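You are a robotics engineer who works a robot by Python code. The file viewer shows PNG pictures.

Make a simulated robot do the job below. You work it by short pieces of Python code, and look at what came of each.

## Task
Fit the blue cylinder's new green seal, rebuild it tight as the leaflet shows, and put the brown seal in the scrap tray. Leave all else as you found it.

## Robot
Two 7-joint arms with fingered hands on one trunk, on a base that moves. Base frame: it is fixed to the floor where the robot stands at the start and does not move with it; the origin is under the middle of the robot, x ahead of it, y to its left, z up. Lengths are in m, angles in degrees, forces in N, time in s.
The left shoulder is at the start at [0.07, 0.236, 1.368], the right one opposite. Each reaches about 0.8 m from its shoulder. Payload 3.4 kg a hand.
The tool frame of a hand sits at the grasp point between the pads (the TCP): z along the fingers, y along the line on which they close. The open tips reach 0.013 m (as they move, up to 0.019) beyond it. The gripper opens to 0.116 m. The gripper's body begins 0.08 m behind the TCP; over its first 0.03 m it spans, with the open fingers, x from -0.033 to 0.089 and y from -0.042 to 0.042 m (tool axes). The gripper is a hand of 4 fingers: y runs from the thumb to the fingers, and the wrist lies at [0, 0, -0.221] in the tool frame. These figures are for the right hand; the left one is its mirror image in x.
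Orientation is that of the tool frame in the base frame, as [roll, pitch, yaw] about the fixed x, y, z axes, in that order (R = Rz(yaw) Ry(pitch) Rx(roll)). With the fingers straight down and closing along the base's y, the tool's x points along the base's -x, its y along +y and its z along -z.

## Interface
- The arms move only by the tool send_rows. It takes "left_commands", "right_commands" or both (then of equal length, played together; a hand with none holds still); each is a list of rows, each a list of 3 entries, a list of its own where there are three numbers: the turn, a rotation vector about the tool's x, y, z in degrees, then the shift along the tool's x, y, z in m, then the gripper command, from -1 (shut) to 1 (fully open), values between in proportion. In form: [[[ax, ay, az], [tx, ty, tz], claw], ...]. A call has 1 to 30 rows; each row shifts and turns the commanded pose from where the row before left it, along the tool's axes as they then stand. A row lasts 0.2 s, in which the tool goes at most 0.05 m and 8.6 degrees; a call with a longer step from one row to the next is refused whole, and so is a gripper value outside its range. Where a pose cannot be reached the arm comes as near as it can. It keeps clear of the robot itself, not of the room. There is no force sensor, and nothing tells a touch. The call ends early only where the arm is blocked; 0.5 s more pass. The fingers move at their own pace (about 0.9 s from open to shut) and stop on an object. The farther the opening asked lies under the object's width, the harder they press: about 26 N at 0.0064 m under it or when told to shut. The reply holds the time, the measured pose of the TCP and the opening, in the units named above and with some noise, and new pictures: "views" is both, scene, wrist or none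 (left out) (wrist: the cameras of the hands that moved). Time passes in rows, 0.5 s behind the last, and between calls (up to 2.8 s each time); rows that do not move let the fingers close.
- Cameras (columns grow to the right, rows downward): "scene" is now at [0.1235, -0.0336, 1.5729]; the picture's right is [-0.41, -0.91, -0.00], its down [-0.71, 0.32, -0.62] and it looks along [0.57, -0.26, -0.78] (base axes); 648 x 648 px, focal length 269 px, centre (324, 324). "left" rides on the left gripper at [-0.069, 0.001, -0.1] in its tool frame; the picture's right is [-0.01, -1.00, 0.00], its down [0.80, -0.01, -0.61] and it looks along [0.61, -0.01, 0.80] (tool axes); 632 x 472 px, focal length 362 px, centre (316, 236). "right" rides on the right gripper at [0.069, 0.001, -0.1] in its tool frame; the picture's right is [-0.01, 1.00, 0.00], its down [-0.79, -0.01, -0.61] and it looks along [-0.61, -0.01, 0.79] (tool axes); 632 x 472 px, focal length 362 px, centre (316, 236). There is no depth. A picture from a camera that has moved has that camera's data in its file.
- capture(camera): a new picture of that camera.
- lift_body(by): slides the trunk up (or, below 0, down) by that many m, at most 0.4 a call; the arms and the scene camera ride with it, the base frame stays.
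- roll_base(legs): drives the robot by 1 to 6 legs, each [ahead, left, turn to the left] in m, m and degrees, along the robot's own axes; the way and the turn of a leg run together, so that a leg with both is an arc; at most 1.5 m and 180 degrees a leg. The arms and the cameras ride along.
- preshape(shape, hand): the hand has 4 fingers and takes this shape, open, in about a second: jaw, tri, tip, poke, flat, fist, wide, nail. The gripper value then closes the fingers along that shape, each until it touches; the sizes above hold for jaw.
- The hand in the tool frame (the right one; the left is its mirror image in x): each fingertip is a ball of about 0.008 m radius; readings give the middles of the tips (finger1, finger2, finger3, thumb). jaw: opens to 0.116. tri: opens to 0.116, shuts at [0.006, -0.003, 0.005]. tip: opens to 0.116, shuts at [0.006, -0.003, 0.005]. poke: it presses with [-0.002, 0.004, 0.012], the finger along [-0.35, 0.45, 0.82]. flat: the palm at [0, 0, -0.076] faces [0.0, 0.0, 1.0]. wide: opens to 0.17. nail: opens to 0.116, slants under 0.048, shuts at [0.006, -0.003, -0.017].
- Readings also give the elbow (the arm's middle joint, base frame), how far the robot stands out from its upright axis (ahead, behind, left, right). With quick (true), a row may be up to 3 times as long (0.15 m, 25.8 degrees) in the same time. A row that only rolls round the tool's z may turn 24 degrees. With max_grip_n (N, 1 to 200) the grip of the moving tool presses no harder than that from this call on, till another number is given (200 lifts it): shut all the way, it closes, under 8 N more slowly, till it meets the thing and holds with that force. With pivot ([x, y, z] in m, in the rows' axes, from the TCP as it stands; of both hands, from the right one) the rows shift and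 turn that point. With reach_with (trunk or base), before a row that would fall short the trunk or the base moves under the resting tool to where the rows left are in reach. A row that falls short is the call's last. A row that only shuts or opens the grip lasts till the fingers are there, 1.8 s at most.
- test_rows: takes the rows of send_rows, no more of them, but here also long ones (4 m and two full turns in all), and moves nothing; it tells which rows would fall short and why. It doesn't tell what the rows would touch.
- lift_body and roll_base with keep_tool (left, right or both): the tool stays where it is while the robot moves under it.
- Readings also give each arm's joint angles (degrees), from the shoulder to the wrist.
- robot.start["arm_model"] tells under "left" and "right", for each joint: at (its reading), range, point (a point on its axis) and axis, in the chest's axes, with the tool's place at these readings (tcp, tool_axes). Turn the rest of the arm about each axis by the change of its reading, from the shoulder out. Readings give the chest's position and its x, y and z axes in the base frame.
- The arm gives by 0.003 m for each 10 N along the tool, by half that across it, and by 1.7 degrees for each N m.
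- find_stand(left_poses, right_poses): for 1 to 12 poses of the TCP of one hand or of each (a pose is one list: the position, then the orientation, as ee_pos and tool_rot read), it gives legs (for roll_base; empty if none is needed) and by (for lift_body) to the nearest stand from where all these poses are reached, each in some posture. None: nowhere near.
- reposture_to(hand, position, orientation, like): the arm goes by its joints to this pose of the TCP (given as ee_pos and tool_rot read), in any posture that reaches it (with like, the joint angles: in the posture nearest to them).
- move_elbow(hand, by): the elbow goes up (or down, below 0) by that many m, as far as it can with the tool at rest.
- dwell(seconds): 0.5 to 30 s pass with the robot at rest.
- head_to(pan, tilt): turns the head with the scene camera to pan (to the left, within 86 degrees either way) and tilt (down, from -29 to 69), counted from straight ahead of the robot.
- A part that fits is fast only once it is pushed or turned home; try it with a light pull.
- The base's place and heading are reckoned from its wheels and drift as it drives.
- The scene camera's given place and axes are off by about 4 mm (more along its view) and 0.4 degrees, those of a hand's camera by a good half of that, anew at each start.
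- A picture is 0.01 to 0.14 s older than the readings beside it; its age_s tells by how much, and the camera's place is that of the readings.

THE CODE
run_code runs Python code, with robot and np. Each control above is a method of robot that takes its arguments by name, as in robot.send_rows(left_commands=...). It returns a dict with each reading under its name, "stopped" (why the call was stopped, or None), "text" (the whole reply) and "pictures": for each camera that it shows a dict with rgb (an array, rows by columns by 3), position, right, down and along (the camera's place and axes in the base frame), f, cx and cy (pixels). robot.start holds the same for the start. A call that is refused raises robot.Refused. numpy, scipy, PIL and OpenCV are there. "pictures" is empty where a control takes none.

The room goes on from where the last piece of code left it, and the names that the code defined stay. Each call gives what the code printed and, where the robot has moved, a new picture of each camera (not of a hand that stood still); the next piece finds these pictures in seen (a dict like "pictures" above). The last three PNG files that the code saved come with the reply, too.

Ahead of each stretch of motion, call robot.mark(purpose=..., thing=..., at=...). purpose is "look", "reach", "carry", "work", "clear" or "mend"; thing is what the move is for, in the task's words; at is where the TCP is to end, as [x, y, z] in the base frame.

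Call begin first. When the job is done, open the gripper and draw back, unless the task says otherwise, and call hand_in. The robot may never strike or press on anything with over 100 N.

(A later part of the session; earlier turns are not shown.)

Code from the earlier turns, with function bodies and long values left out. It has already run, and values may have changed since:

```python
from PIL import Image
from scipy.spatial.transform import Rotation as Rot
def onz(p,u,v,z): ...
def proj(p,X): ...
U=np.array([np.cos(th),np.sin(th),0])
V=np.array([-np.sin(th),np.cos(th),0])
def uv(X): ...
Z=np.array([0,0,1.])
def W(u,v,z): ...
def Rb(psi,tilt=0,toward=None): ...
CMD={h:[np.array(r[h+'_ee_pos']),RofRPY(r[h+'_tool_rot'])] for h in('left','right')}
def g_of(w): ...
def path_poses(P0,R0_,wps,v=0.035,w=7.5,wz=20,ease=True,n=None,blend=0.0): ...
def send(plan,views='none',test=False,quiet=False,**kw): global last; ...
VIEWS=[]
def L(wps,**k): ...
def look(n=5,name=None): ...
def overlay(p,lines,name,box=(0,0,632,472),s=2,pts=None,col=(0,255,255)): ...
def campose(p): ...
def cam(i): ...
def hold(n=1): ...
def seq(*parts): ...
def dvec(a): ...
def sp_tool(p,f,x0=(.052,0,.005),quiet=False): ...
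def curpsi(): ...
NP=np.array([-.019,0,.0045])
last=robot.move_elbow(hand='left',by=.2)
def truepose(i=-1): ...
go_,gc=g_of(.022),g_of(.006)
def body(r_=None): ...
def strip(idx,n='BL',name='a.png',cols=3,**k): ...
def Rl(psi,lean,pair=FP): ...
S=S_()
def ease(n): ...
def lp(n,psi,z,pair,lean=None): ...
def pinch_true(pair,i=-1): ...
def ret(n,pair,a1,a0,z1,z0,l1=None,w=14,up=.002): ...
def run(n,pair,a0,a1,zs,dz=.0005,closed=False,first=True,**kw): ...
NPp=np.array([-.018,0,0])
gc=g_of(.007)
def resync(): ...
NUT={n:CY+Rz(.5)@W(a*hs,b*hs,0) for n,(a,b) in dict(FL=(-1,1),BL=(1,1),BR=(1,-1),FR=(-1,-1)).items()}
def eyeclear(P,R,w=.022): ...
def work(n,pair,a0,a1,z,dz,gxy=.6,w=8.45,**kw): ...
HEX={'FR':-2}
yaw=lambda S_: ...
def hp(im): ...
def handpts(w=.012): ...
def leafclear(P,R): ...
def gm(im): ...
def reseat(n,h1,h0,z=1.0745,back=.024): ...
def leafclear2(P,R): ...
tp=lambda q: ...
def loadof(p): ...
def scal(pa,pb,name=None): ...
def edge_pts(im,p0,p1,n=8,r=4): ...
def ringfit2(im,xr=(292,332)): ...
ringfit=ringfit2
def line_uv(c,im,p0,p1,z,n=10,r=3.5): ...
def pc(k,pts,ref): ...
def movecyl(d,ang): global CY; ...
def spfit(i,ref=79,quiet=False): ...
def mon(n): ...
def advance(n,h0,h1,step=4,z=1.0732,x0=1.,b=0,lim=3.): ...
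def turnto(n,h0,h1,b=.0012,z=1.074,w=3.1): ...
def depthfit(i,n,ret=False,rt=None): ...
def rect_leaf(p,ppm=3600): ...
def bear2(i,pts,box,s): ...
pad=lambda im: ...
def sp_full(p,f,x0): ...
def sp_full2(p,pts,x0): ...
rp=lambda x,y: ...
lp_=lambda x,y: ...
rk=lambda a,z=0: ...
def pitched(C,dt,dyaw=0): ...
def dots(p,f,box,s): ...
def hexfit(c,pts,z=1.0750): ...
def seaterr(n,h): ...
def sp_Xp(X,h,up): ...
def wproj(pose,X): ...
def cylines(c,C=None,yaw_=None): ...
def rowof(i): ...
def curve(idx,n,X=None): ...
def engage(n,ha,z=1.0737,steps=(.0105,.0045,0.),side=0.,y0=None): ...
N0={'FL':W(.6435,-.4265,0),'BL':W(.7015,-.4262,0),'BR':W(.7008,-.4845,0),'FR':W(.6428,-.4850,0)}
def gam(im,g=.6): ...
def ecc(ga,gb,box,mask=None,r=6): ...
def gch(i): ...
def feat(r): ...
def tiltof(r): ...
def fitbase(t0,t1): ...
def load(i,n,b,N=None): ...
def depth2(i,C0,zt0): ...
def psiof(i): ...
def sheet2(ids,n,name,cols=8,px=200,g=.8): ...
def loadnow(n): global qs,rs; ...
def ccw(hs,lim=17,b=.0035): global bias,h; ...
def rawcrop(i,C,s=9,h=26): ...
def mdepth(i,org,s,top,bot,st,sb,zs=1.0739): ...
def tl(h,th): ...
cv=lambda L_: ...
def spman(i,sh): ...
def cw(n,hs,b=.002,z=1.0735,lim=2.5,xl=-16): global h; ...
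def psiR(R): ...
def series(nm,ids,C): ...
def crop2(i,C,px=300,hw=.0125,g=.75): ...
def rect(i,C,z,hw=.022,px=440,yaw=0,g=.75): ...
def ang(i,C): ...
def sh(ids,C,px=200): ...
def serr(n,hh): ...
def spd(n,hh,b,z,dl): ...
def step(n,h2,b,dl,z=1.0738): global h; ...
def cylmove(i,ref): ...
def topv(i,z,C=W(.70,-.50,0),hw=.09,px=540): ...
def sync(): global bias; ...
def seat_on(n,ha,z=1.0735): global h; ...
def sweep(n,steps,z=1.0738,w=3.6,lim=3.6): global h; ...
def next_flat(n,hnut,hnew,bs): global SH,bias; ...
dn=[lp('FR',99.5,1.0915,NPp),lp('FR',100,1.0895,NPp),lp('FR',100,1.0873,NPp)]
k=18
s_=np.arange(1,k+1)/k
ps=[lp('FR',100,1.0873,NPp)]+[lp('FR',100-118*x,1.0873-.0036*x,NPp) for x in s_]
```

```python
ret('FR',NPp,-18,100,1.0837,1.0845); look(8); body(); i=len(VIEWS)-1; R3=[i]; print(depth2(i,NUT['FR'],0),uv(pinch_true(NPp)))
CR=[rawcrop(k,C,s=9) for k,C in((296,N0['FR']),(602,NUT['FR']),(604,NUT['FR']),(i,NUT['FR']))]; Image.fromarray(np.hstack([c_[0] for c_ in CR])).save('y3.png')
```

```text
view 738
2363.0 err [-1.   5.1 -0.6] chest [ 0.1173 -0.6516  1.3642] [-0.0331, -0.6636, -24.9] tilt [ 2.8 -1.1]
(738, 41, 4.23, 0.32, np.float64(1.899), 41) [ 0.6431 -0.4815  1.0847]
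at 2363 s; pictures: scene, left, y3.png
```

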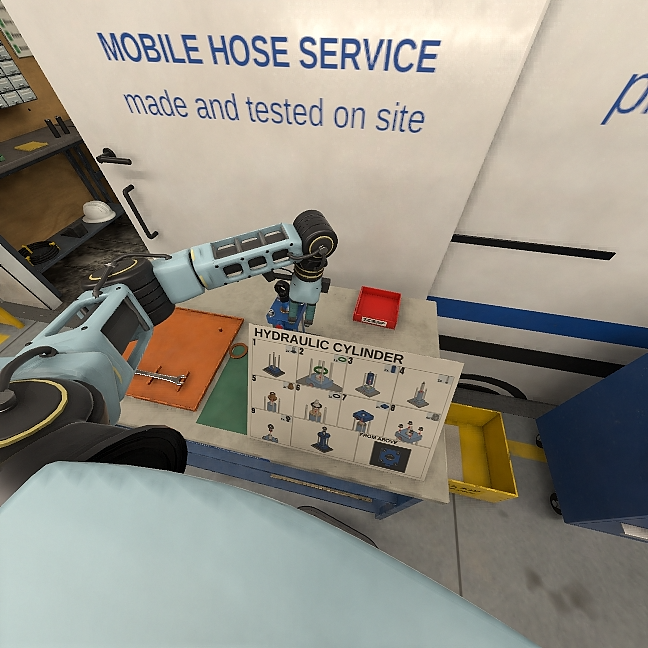

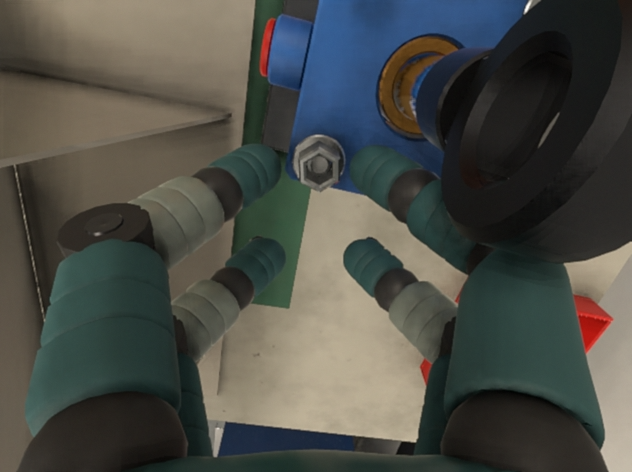

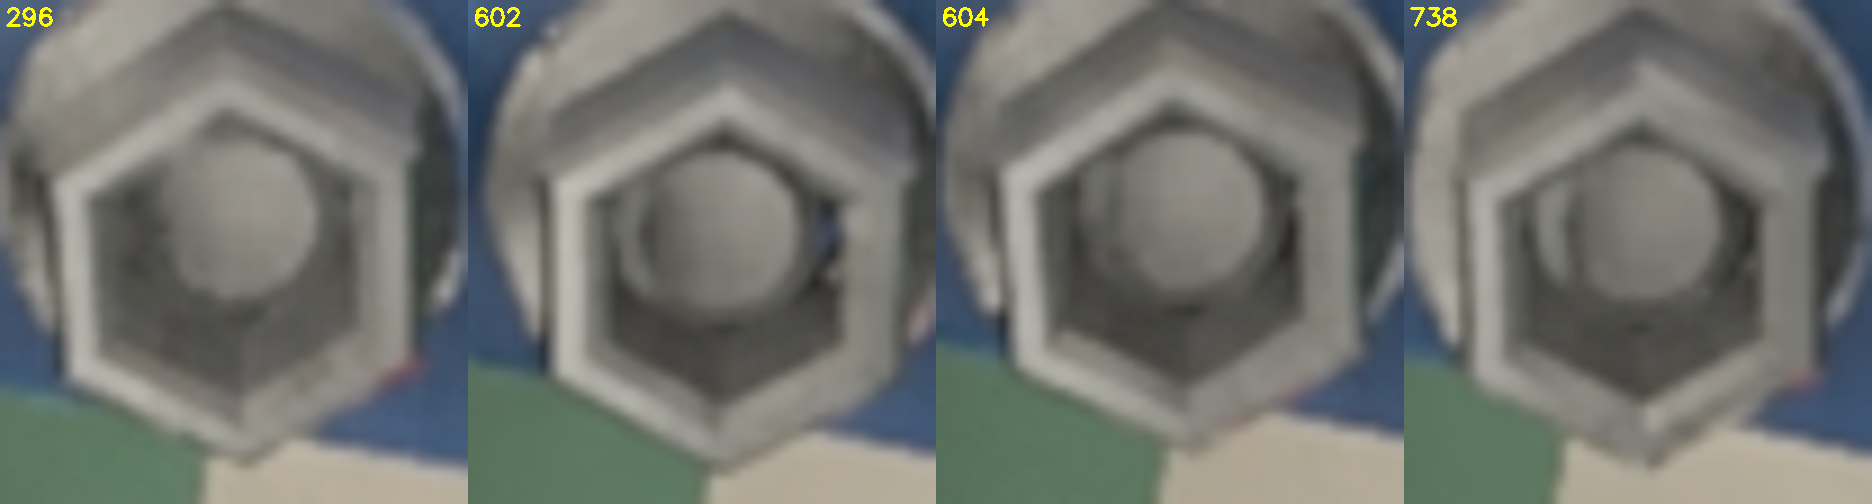

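```python
Pc,Rc=CMD['left']; o=Pc+Rc@(NPp+np.array([0,0,.005]))+Z*.005-pinch_true(NPp); S.off=S.off+.6*(o-S.off)
p0=lp('FR',100,1.0834,NPp)
send(seq(([p0],go_),([p0],gc)),quiet=True); look(6); body(); a_=len(VIEWS)-1; print(uv(pinch_true(NPp)),last['left_fingertips'])
send(seq(([lp('FR',100,1.0846,NPp),lp('FR',100,1.0858,NPp)],gc)),quiet=True); look(6); body(); b_=len(VIEWS)-1; print(uv(pinch_true(NPp)),last['left_fingertips'])
Image.fromarray(np.hstack([gam(overlay(VIEWS[k],[],None,(284,125,354,205),8),.6) for k in(731,a_,b_)])).save('y4.png')
ga,gb=gch(a_),gch(b_)
for nm,bx in dict(nut=(306,134,334,158),stud=(311,156,327,172),edge=(290,60,320,130),gland=(385,45,420,130),port=(258,15,312,85)).items():
    try: print(nm,ecc(ga,gb,bx))
    except Exception as e: print(nm,'fail')
```

```text
view 739
2364.1 err [-1.1  4.8 -2.6] chest [ 0.1173 -0.6516  1.3642] [-0.0332, -0.6636, -24.9] tilt [ 2.8 -1.1]
[ 0.6456 -0.4819  1.0817] [[-0.0185, 0.0124, 0.0038], [0.0188, 0.0048, 0.0013], [0.0188, -0.0055, 0.0009], [-0.0187, -0.0108, 0.0032]]
view 740
2365.1 err [-0.1  5.  -2.1] chest [ 0.1166 -0.6516  1.3644] [-0.0332, -0.6636, -24.9] tilt [ 2.2 -1. ]
[ 0.6452 -0.4824  1.0845] [[-0.0185, 0.0124, 0.0038], [0.0191, 0.0062, 0.0006], [0.0192, -0.0048, 0.0015], [-0.0187, -0.0108, 0.0032]]
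nut ([0.78, -0.82], 0.946)
stud ([-0.22, -0.07], 0.699)
edge ([-0.13, -1.71], 0.989)
gland ([-2.66, -0.93], 0.871)
port ([-0.07, -0.52], 0.958)
at 2365 s; pictures: scene, left, y4.png
```

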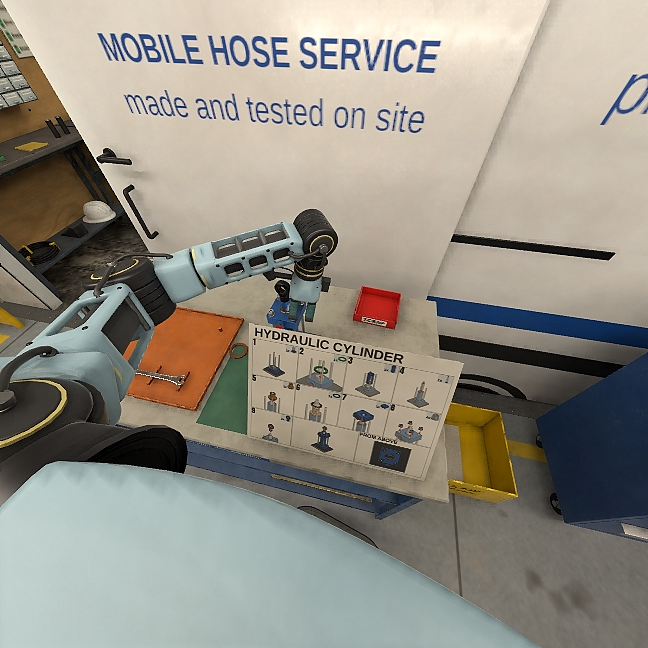

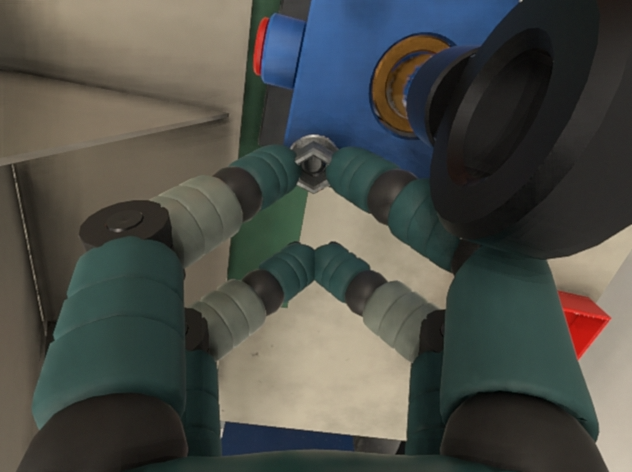

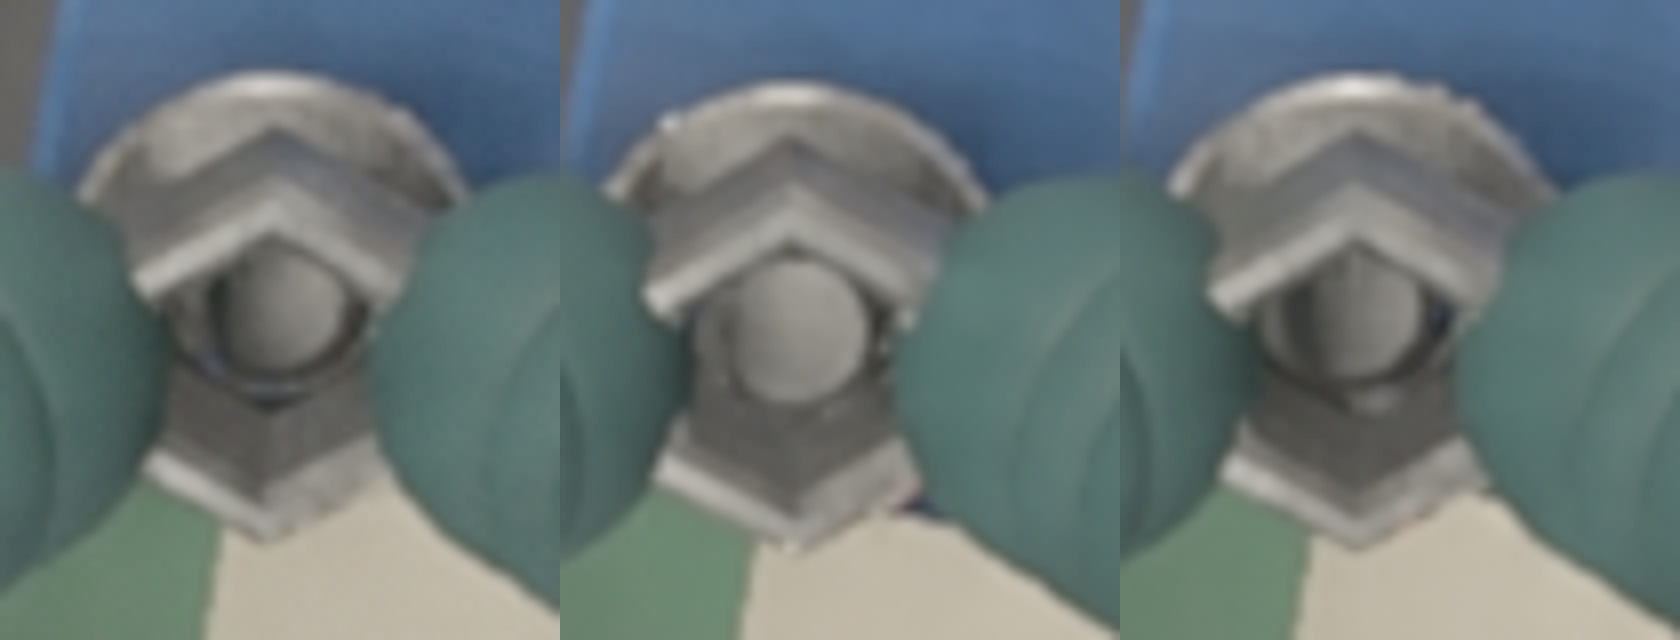

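```python
k=15; s_=ease(k)
ps=[lp('FR',100,1.0846,NPp),lp('FR',99,1.0836,NPp)]+[lp('FR',99-117*x,1.0836-.0004*x,NPp) for x in s_]
send(seq((ps,gc)),quiet=True); body(); S.z=1.0832; print(last['left_fingertips'])
io,ic=run('FR',NPp,100,-18,[1.0832,1.0828,1.0824],first=False,dz=-.0004); R3+=io
for i in io: print(depth2(i,NUT['FR'],0))
CR=[rawcrop(k,NUT['FR'],s=8) for k in R3]; Image.fromarray(np.hstack([c_[0] for c_ in CR])).save('y5.png')
```

```text
2369.1 err [-1.9  6.3 -2.7] chest [ 0.116  -0.6511  1.3639] [-0.0331, -0.6636, -24.9] tilt [ 2.2 -0.2]
[[-0.0185, 0.0124, 0.0038], [0.0191, 0.0062, 0.0006], [0.0191, -0.0054, 0.0009], [-0.0183, -0.0119, 0.0035]]
view 741
  t 2377.0 off [ 1.4 -5.8  1.6] end [   0.1    0.8 1083.4] gap 8.7 mid -0.1 tilt [ 2.4 -1.2]
view 742
  t 2384.8 off [ 1.1 -6.2  0.5] end [   1.3    1.4 1081.9] gap 6.3 mid -0.6 tilt [ 2.2 -0.7]
view 743
  t 2392.4 off [ 1.  -6.8  1.4] end [   0.3    0.1 1081.3] gap 8.0 mid 0.6 tilt [ 2.3 -1.1]
view 744
(741, 42, 6.99, -0.48, np.float64(2.454), 42)
(742, 46, 6.84, -0.24, np.float64(2.306), 55)
(743, 45, 5.95, -0.32, np.float64(2.236), 44)
at 2392 s; pictures: scene, left, y5.png
```

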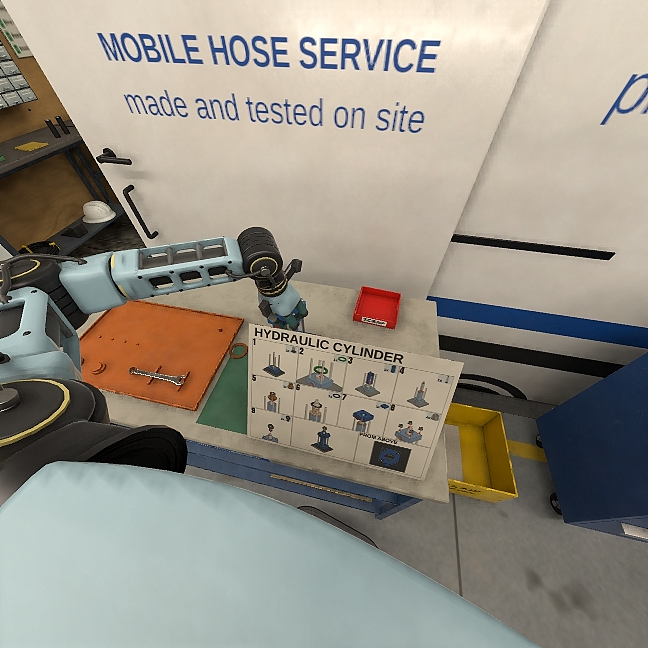

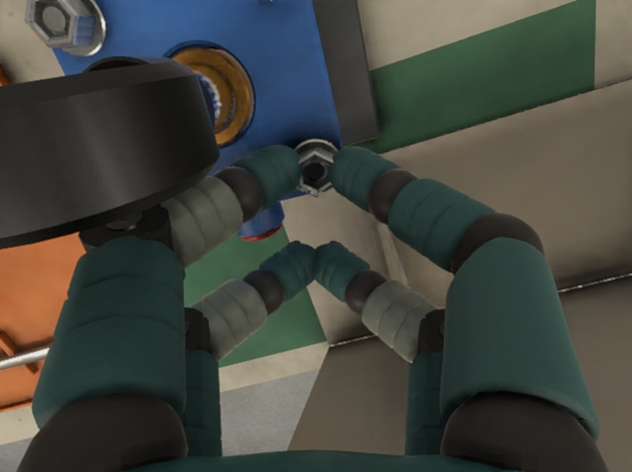

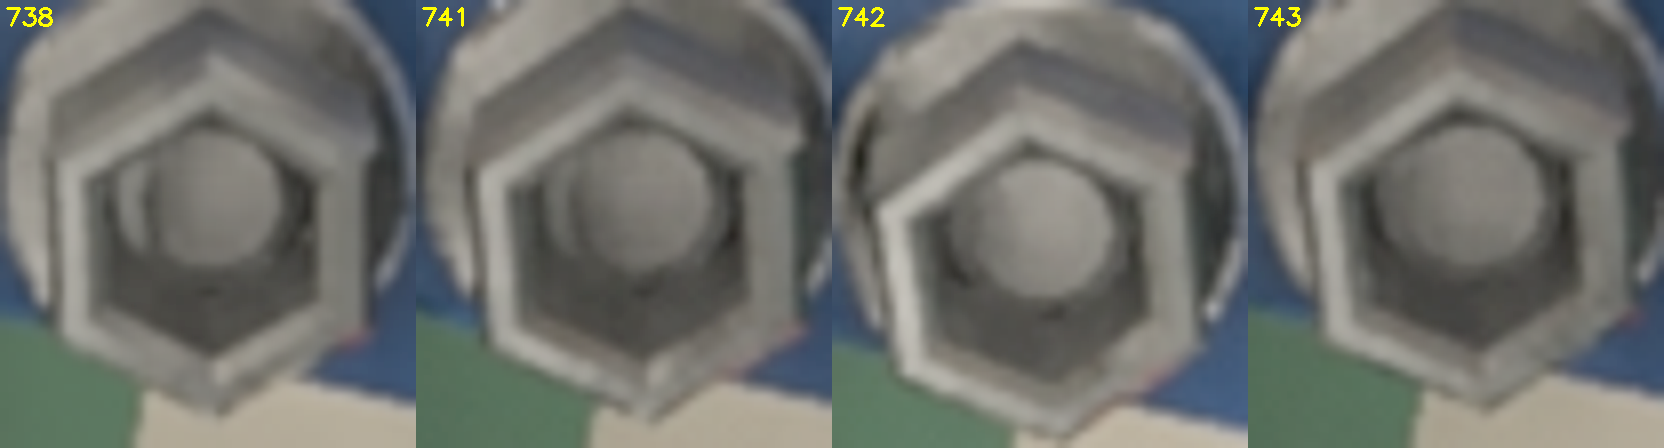

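```python
io,ic=run('FR',NPp,100,-18,[1.0818,1.0813,1.0808,1.0803,1.0798],first=False,dz=-.0004); R3+=io
D3=[depth2(i,NUT['FR'],0) for i in R3[1:]]
for k,d in enumerate(D3): print(d,235+118*k,round(d[2]+.0039*(235+118*k),2))
```

```text
view 745
  t 2400.2 off [ 0.9 -7.5  1.8] end [   0.     0.2 1080.7] gap 8.4 mid 0.3 tilt [ 2.4 -0.7]
view 746
  t 2408.0 off [ 0.6 -8.1  2.2] end [   0.2    0.1 1080.9] gap 8.0 mid -0.1 tilt [ 2.4 -1. ]
view 747
  t 2415.9 off [ 0.9 -9.   2.3] end [   1.9    1.4 1079.4] gap 6.9 mid -0.6 tilt [ 1.9 -0.5]
view 748
  t 2423.7 off [ 0.9 -9.2  2.4] end [   1.     0.2 1079. ] gap 8.4 mid 0.3 tilt [ 2.5 -0.7]
view 749
  t 2431.7 off [ 1.  -9.9  3.2] end [   1.5    0.7 1078.2] gap 8.3 mid 0.2 tilt [ 1.8 -0.7]
view 750
(741, 42, 6.99, -0.48, np.float64(2.454), 42) 235 7.91
(742, 46, 6.84, -0.24, np.float64(2.306), 55) 353 8.22
(743, 45, 5.95, -0.32, np.float64(2.236), 44) 471 7.79
(745, 43, 5.4, -0.25, np.float64(2.22), 49) 589 7.7
(746, 44, 5.3, -0.18, np.float64(2.212), 52) 707 8.06
(747, 49, 4.32, -0.21, np.float64(2.163), 48) 825 7.54
(748, 44, 4.48, -0.2, np.float64(2.17), 49) 943 8.16
(749, 46, 3.8, -0.1, np.float64(2.146), 49) 1061 7.94
at 2432 s; pictures: scene
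```

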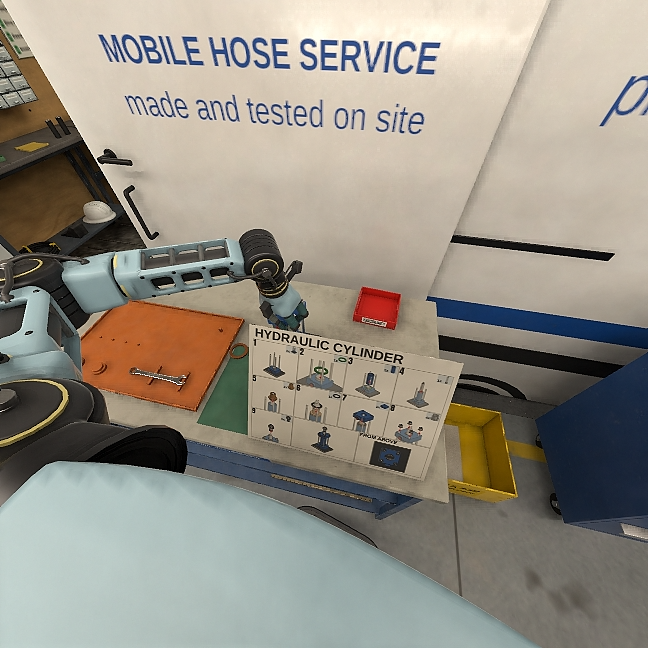

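```python
io,ic=run('FR',NPp,100,-18,[1.0794,1.0790],first=False,dz=-.0004); R3+=io
for i,a_ in zip(io,(1200,1320)): d=depth2(i,NUT['FR'],0); print(d,round(d[2]+.0039*a_,2))
CR=[rawcrop(k,NUT['FR'],s=8) for k in (615,io[0],616,io[1])]; Image.fromarray(np.hstack([c_[0] for c_ in CR])).save('y6.png')
```

```text
view 751
  t 2439.7 off [  0.6 -10.3   3.1] end [   0.3    0.4 1078.9] gap 8.1 mid -0.1 tilt [ 2.3 -1.2]
view 752
  t 2448.5 off [  0.7 -11.3   3.2] end [   1.3   -0.2 1077.7] gap 8.1 mid -0.3 tilt [ 1.1 -0.5]
view 753
(751, 47, 3.13, -0.2, np.float64(2.123), 49) 7.81
(752, 44, 2.93, -0.2, np.float64(2.127), 51) 8.08
at 2449 s; pictures: scene, left, y6.png
```

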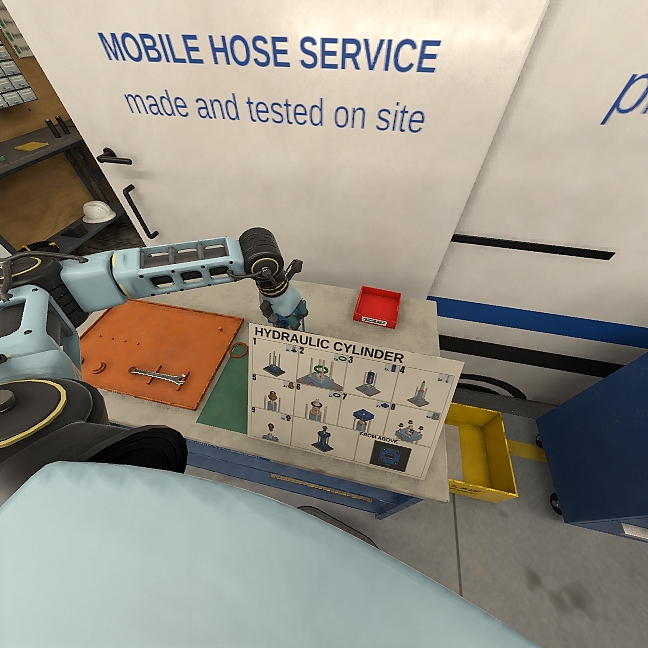

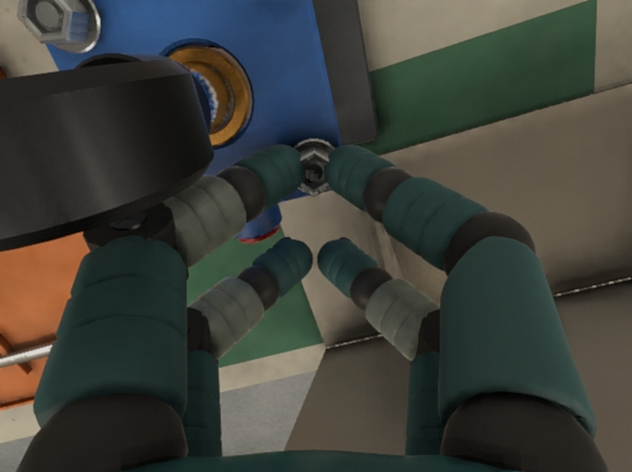

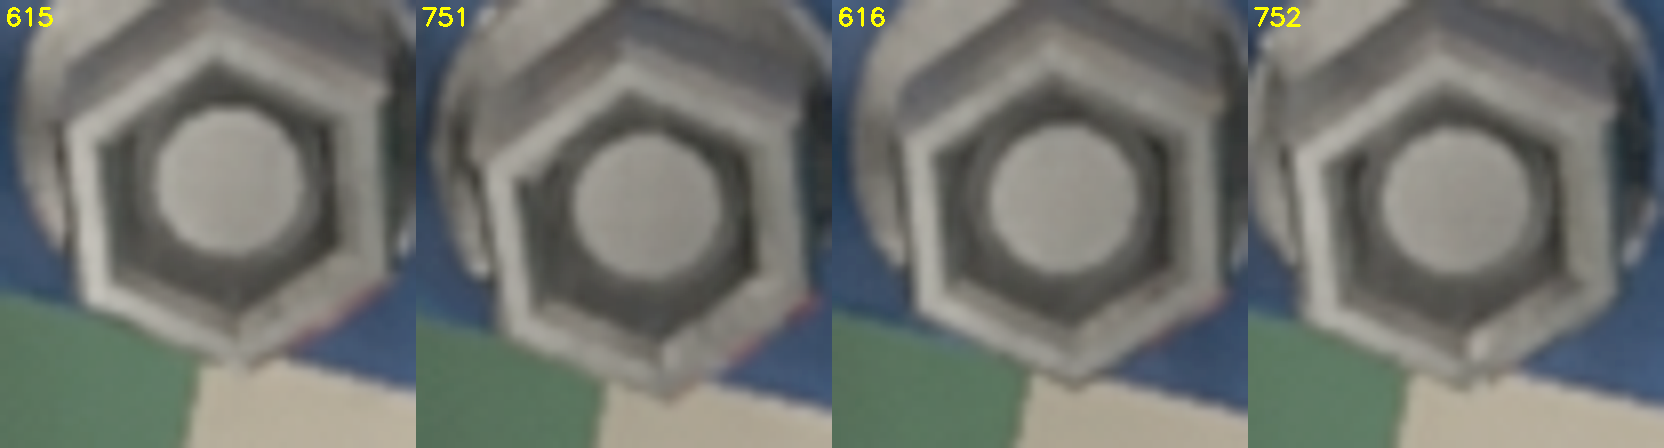

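```python
ret('FR',NPp,-18,100,S.z,1.0796); look(3); R3.append(len(VIEWS)-1); d=depth2(R3[-1],NUT['FR'],0); print(d)
if d[2]>2.15:
    work('FR',NPp,100,-12,1.0788,-.0003); look(3); a_=len(VIEWS)-1
    pre=lp('FR',-6,1.094,NPp); pre=(pre[0]-U*.003,pre[1])
    robot.mark(purpose='clear',thing='front-right flange nut, run down by fingers',at=[float(x) for x in pre[0]])
    P0,R0c=CMD['left']; mid=lp('FR',-11,1.084,NPp)
    send(seq((hold(1),go_),(path_poses(P0,R0c,[mid,pre],n=3),go_)),quiet=True); p=look(8); i=len(VIEWS)-1; body(); p['load']=20; c=cam(i); q=proj(c,NUT['FR']+Z*1.0757)
    _=overlay(c,[],'y7.png',(int(q[0])-35,int(q[1])-42,int(q[0])+35,int(q[1])+28),10)
```

```text
view 754
(754, 41, 2.8, -0.13, np.float64(2.098), 55)
  t 2457.0 off [ -0.3 -12.9   4.2] end [   0.8   -1.9 1077.4] gap 1.4 mid 1.2 tilt [ 2.1 -0.7]
view 755
view 756
2459.5 err [ 0.1 10.1 -5.4] chest [ 0.1167 -0.6521  1.3624] [-0.0331, -0.6636, -24.9] tilt [ 2.5 -0.8]
at 2460 s; pictures: scene, left, y7.png
```

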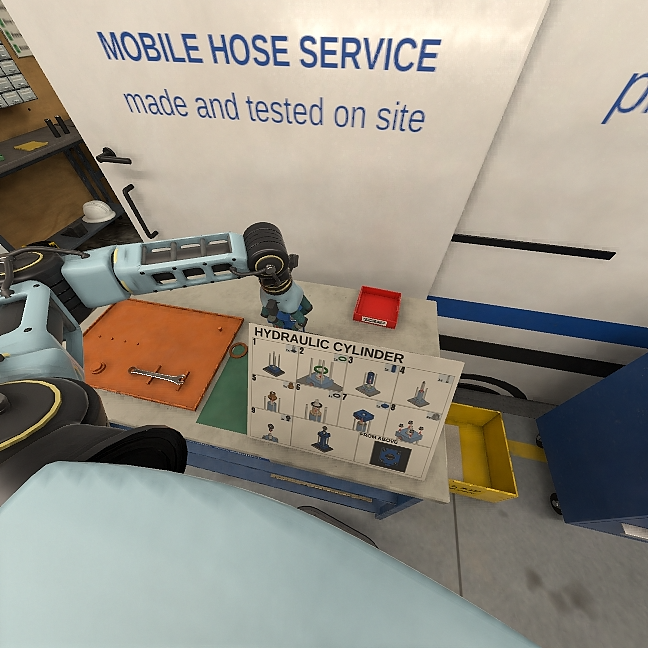

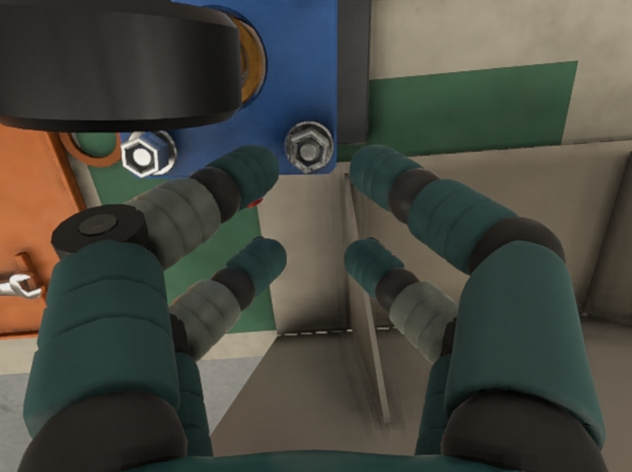

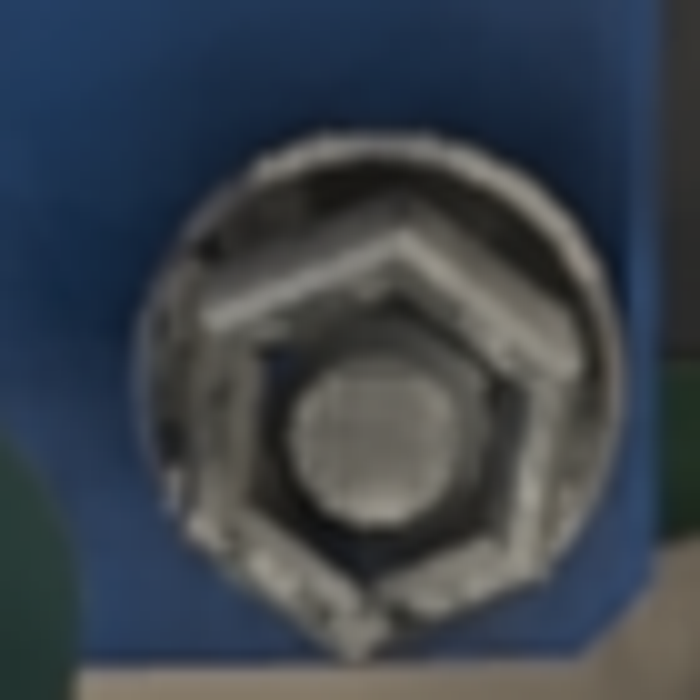

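```python
x=hexfit(c,[(int(q[0])-35+a/10,int(q[1])-42+b/10) for a,b in[(405,232),(580,372),(545,580),(350,662),(190,525),(205,318)]]); HEX['FR']=float(np.degrees(x[2])%60)
VIEWS[702]['load']=20; c2=cam(702); r2=ringfit(VIEWS[702]['rgb']) if False else None
VIEWS[623]['load']=20; c3=cam(623); dxy=onz(c2,322.3,130.7,.906)-onz(c3,315.7,130.2,.906); ring=W(.4916,-.0325,0)+dxy*[1,1,0]; print(uv(ring))
resync(); P,R=CMD['left']
b_=lp('FR',8,1.108,NPp); b_=(b_[0]-U*.008+V*.012,b_[1])
Rh=Rb(90); Ph=ring-Rh@np.array([-.0215,0,0]); Ph[2]=.921; print(uv(Ph))
robot.mark(purpose='reach',thing='spanner',at=[float(x) for x in Ph-Z*.022])
poses=path_poses(P,R,[b_,(W(.616,-.38,1.116),Rl(10,6,NPp)),(W(.605,-.29,1.095),Rl(22,3,NPp)),(W(.53,-.12,1.0),Rb(70)),(Ph+Z*.025,Rb(88)),(Ph,Rh)],v=.04,w=8.3,blend=.7)
print(len(poses),[eyeclear(*q) for q in poses][:9],[leafclear2(*q)[0] for q in poses][:9])
gg=[go_]*5+[g_of(.034)]*(len(poses)-5)
tt=send(seq((poses,gg)),test=True)
if 'every row' in tt['text']:
    send(seq((poses,gg)),max_grip_n=20); p=look(6); i=len(VIEWS)-1
    Image.fromarray(np.hstack([overlay(p,[],None,(284,105,350,171),8),overlay(p,[],None,(284,330,350,396),8)])).save('y8.png')
```

```text
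centre [ 0.6439 -0.4824] corner bearing 46.9 r 7.4 rms 0.11
[ 0.4977 -0.0369  0.    ]
resync [ 0.4 10.4 -5.4] [-0.64 -0.4   0.54]
[ 0.4977 -0.0584  0.921 ]
17 [13.7, 17.5, 16.8, 19.4, 30.0, 58.2, 93.4, 126.1, 155.4] [30, 28, 26, 37, 40, 52, 77, 102, 127]
every row is in reach
left fingertips at the last pose, as now bent (base frame): [[0.457, -0.141, 0.918], [0.45, -0.178, 0.918], [0.486, -0.186, 0.918], [0.494, -0.149, 0.918]]
left uvz [ 0.4987 -0.0542  0.9247] err mm [1.  4.2 3.7] rot err [ 0.02  0.1  -0.07] w 0.0347 q [46.1, 92.9, -96.4, 68.0, -63.4, 45.6, -23.7] chest z 1.3625 
view 757
at 2464 s; pictures: scene, left, y8.png
```

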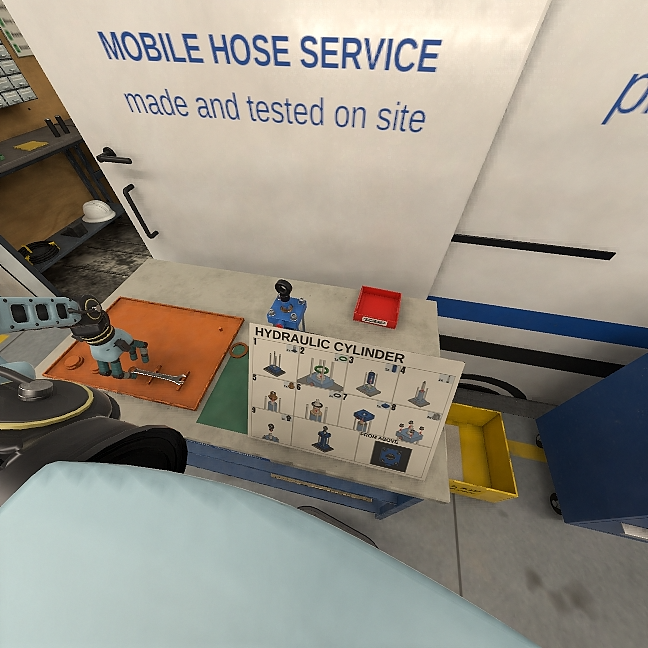

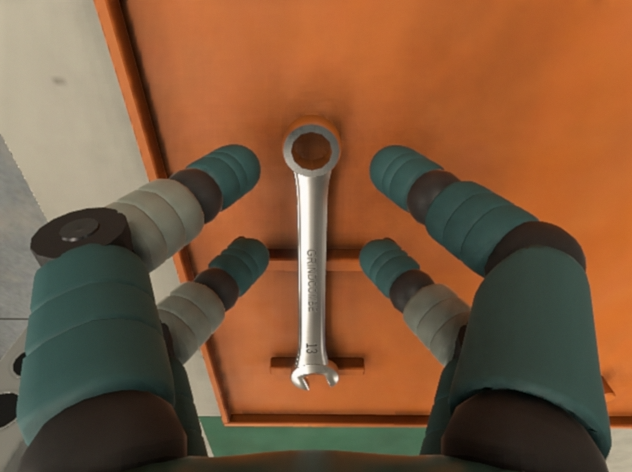

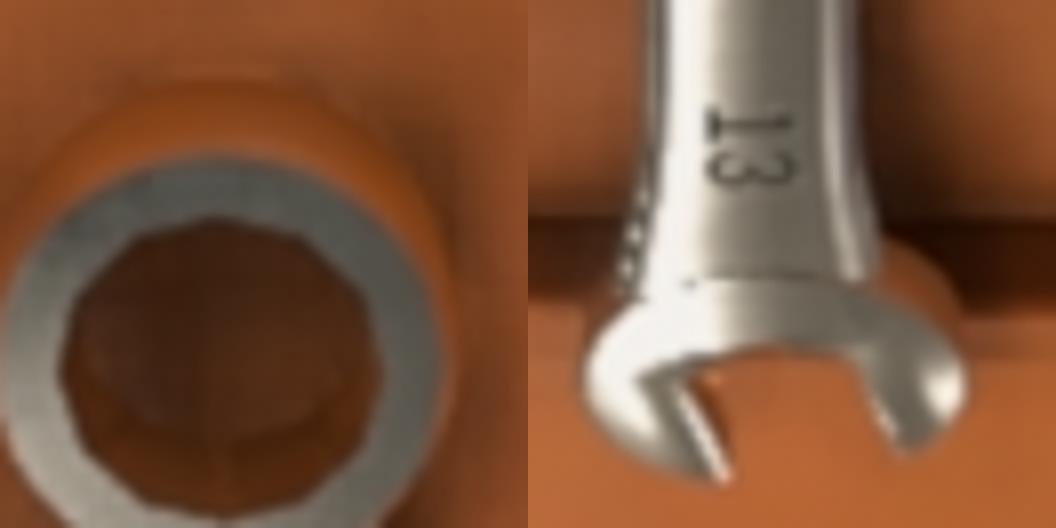

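```python
f757={k:(284+x/8,105+y/8) for k,(x,y) in dict(rL=(57,370),rR=(385,368),rN=(222,520),rF=(219,215)).items()}
f757.update({k:(284+(x-528)/8,330+y/8) for k,(x,y) in dict(sA=(678,374),sC=(854,350),sTA=(724,483),sTC=(903,457),s1=(706,112)).items()})
S9=sp_tool(VIEWS[757],f757,(.131,0,.022)); P,R=truepose(); print(S9['rc'],yaw(S9),uv(P),uv(P+R@S9['rc']))
P0,R0c=CMD['left']; Q=Rot.from_euler('z',yaw(S9)-.1,degrees=True).as_matrix(); R1=R0c@Q
Pg=P0+R0c@np.array([S9['rc'][0],S9['rc'][1],0])-R1@np.array([-.0215,0,0])+U*.0015; Pg[2]=P0[2]+(.8992-P[2]); print(uv(Pg-P0))
if abs(yaw(S9))<2 and np.linalg.norm((Pg-P0)[:2])<.008:
    L([(Pg+Z*.008,R1),(Pg,R1)],n=4,g=g_of(.028))
    p=look(6); i=len(VIEWS)-1; print(campose(p)[0][2],uv(truepose()[0]),last['left_fingertips'])
    Image.fromarray(np.hstack([np.vstack([overlay(VIEWS[k],[],None,(270,120,360,215),4),overlay(VIEWS[k],[],None,(270,365,360,445),4)]) for k in(78,406,624,i)])).save('y9.png')
```

```text
origin mm [132.7   2.2  25.5] rot [ 0.3 -0.6  0.4] res px 0.9 mid-plane z at far/near pair [24.4 24. ] nut [ 0.1328 -0.0012  0.0229] jaw 14.1
[-0.0173  0.0012  0.0192] 0.4032114426851888 [ 0.4985 -0.0539  0.9245] [ 0.4973 -0.0366  0.9053]
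[ 0.0002 -0.0042 -0.0253]
left uvz [ 0.4982 -0.0604  0.8983] err mm [0.3 2.2 2.6] rot err [ 0.1  -0.02  0.23] w 0.0273 q [43.9, 89.0, -98.0, 64.8, -60.5, 42.3, -24.9] chest z 1.363 
view 758
0.900127751879019 [ 0.4967 -0.0597  0.8995] [[-0.0185, 0.0208, 0.0047], [0.0193, 0.0211, 0.0047], [0.0187, -0.0213, 0.0042], [-0.0194, -0.0223, 0.0047]]
at 2465 s; pictures: scene, left, y9.png
```

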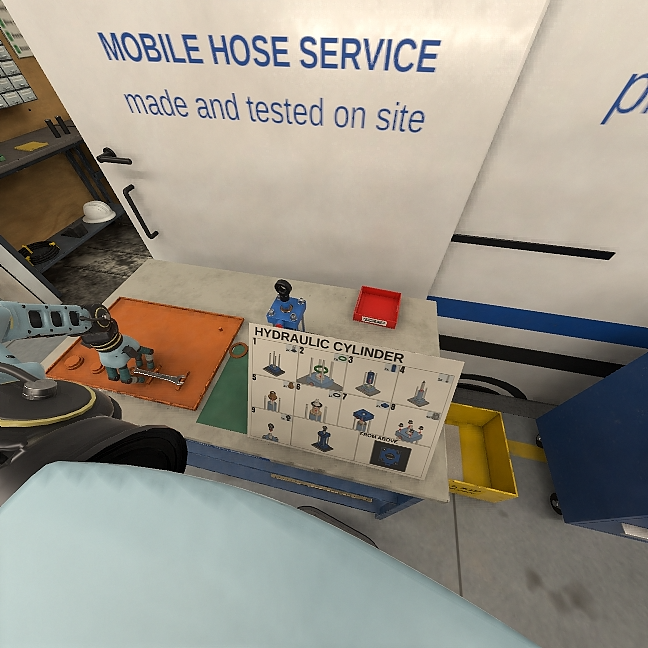

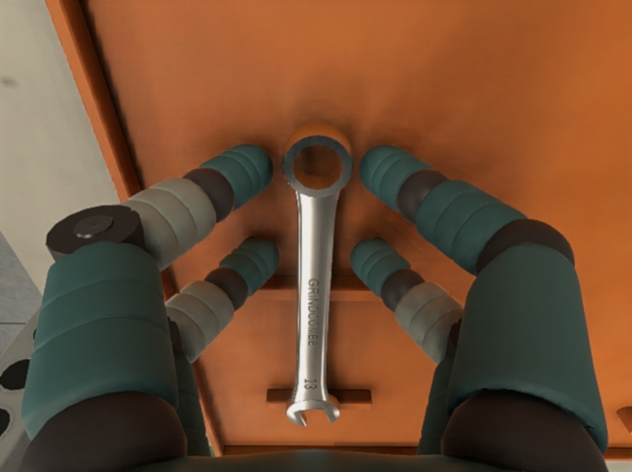

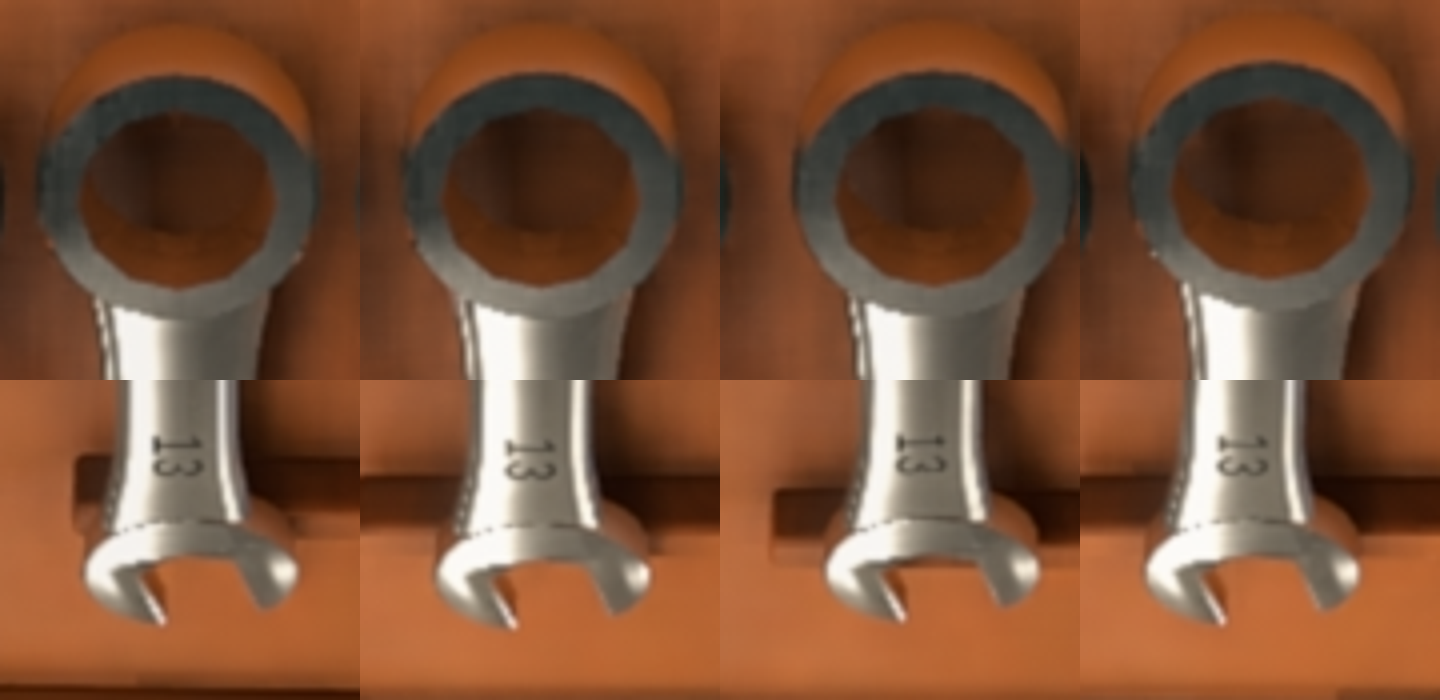

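```python
P0,R0c=CMD['left']; Q=Rot.from_euler('z',1.6,degrees=True).as_matrix(); R1=R0c@Q
Pg=P0+R0c@np.array([-.0215-.002,-.0011,0])-R1@np.array([-.0215,0,0])-Z*.001; gs=g_of(.0115)
robot.mark(purpose='work',thing='spanner, grip and lift it',at=[float(x) for x in Pg+Z*.02])
send(seq(([(Pg,R1)]*2,g_of(.028)),([(Pg,R1)],gs)),max_grip_n=20,quiet=True); print(last['left_fingertips']); psi=curpsi()
X=Pg+R1@NP
def tl(h,th): R=Rb(psi,th,psi); return (X+Z*h-R@NP,R)
send(seq(([tl(.0015,1.5),tl(.003,3.2),tl(.0035,4.8),tl(.004,6),tl(.008,5.0),tl(.014,3.5),tl(.02,2)],gs))); print(last['left_fingertips'])
p=look(6); i=len(VIEWS)-1
Image.fromarray(np.hstack([overlay(VIEWS[k],[],None,(250,110,380,460),2) for k in(79,407,625,i)])).save('z1.png'); SH=spfit(i)
```

```text
[[-0.0192, 0.0167, 0.005], [0.0189, 0.0197, 0.0048], [0.019, -0.0163, 0.0049], [-0.0184, -0.0165, 0.0052]]
left uvz [ 0.5001 -0.0586  0.9165] err mm [1.7 2.1 2.5] rot err [0.05 0.19 0.14] w 0.0151 q [45.1, 92.5, -96.2, 69.9, -67.4, 43.2, -21.0] chest z 1.3621 
[[-0.0191, 0.0153, 0.0033], [0.0196, 0.0135, 0.0029], [0.0189, -0.0111, 0.0027], [-0.0188, -0.0136, 0.0036]]
view 759
759 [] ring [-4.2   4.92 -2.07] rot [-0.  0. -0.] seat [119.7   0.4 -53. ]
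at 2469 s; pictures: scene, left, z1.png
```

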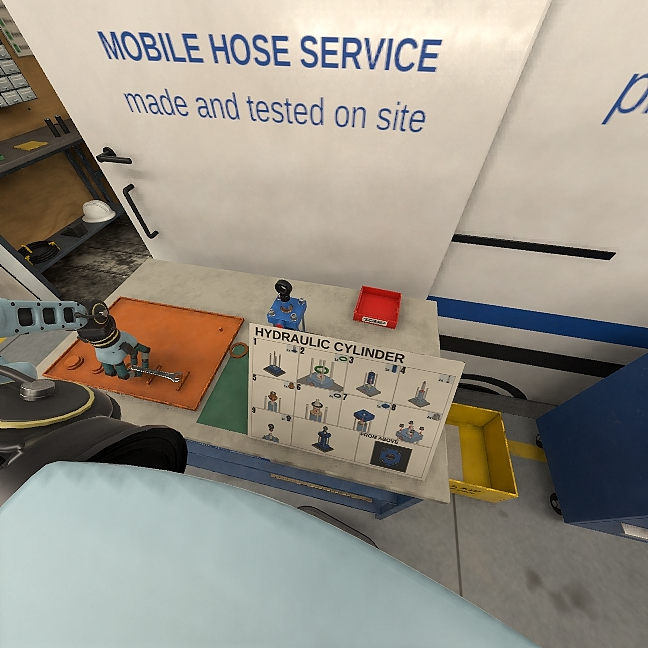

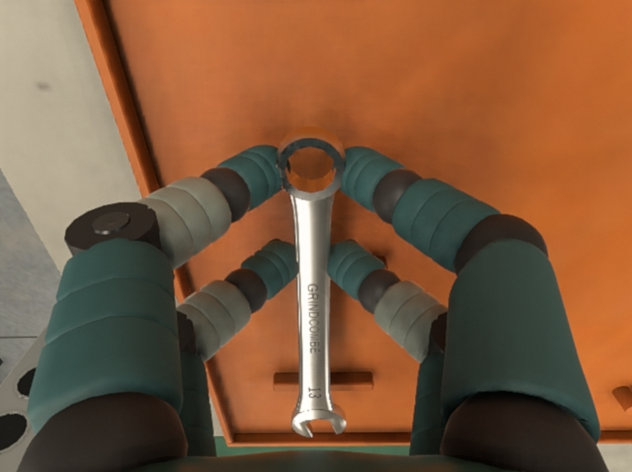

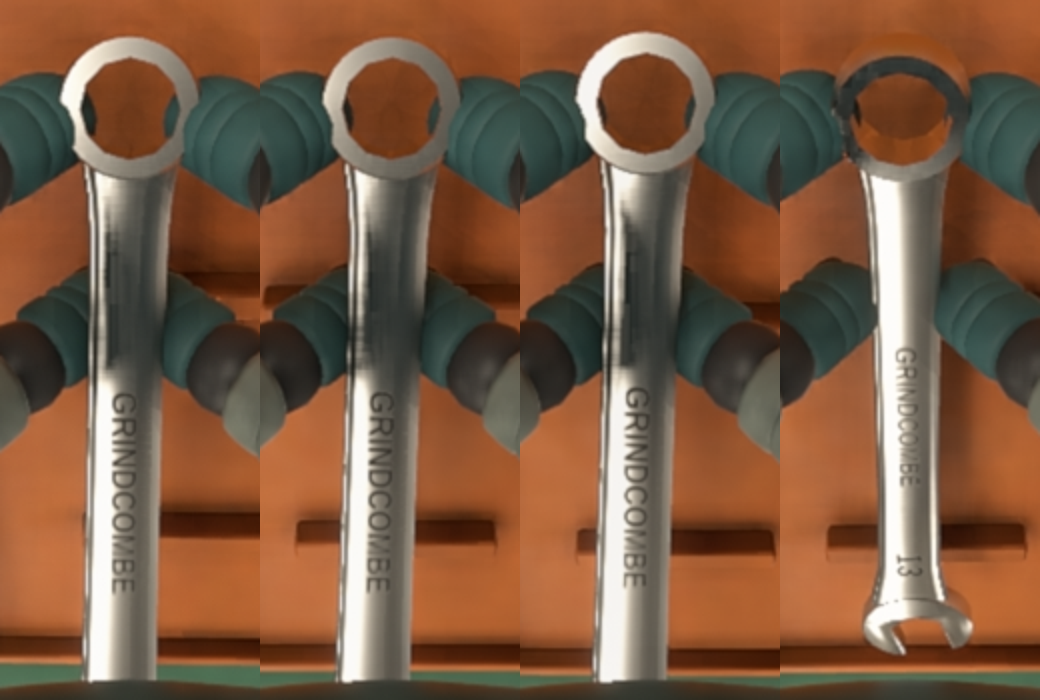

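```python
send(seq(([tl(.014,4.5),tl(.010,6.5),tl(.010,8.5),tl(.010,10),tl(.014,8),tl(.02,4)],gs)),max_grip_n=20); print(last['left_fingertips'])
p=look(6); i=len(VIEWS)-1
Image.fromarray(np.hstack([overlay(VIEWS[k],[],None,(250,110,380,460),2) for k in(79,407,625,i)])).save('z2.png'); SH=spfit(i)
```

```text
left uvz [ 0.5001 -0.059   0.9165] err mm [1.7 1.8 3.2] rot err [0.15 0.17 0.15] w 0.0132 q [44.5, 93.1, -95.4, 72.4, -72.5, 42.1, -16.0] chest z 1.3621 
[[-0.0191, 0.0153, 0.0033], [0.019, 0.0093, 0.0016], [0.0186, -0.0073, 0.0026], [-0.0189, -0.0142, 0.0042]]
view 760
760 [('IN', [3.0, -1.4], 0.47), ('CO', [3.7, 6.2], 0.52), ('BE', [3.9, -5.0], 0.58)] ring [-3.17  0.49 -0.2 ] rot [ 0.15 -1.15 -1.86] seat [119.2  -4.4 -49.9]
at 2470 s; pictures: scene, z2.png
```

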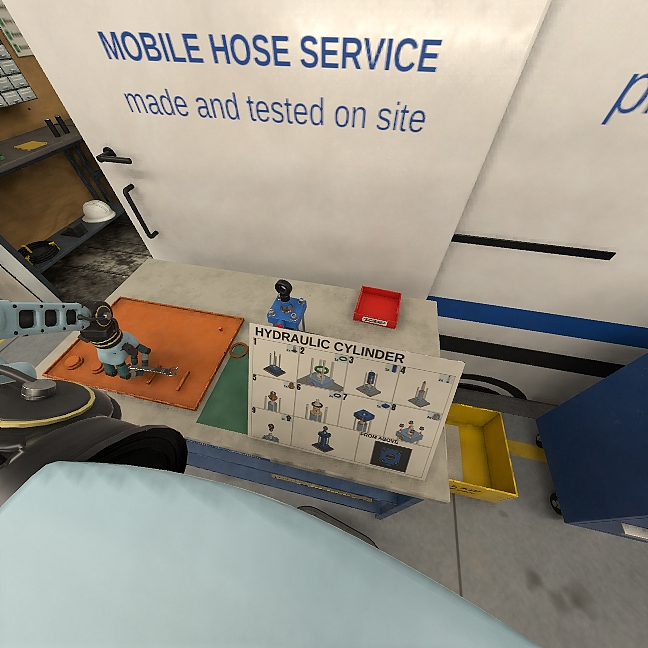

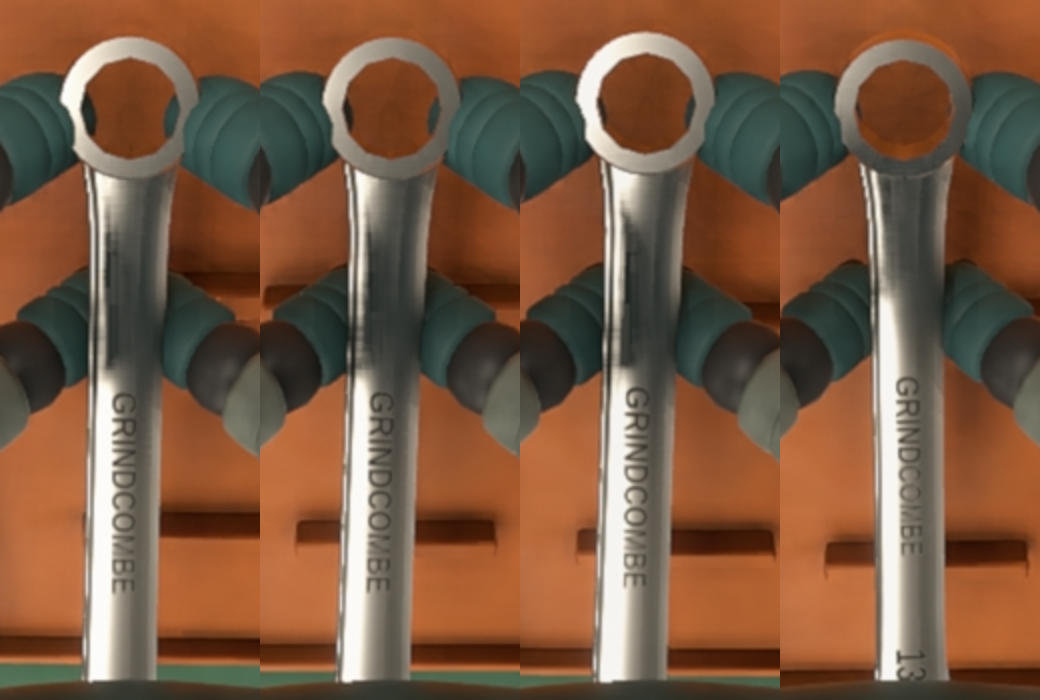

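```python
gs=g_of(.008)
send(seq(([tl(.016,7),tl(.013,10.5),tl(.014,12),tl(.018,10),tl(.024,8)],gs)),max_grip_n=25); print(last['left_fingertips'])
p=look(6); i=len(VIEWS)-1
Image.fromarray(np.hstack([overlay(VIEWS[k],[],None,(250,110,380,460),2) for k in(79,700,760,i)])).save('z3.png'); SH=spfit(i)
```

```text
left uvz [ 0.4979 -0.0593  0.9182] err mm [-0.5  1.7  2.2] rot err [0.17 0.26 0.08] w 0.0141 q [43.7, 94.5, -94.3, 77.1, -82.5, 41.0, -6.6] chest z 1.3621 
[[-0.0198, 0.0145, 0.0035], [0.0187, 0.0047, 0.0001], [0.019, -0.0045, -0.001], [-0.0187, -0.0134, 0.0035]]
view 761
761 [('GR', [0.3, -0.7], 0.91), ('IN', [1.2, -0.7], 0.91), ('CO', [1.7, -0.6], 0.9), ('BE', [2.9, -0.6], 0.94)] ring [-4.94 -1.26 -0.1 ] rot [-0.07  0.03 -1.75] seat [117.9  -3.8 -52.5]
at 2472 s; pictures: scene, left, z3.png
```

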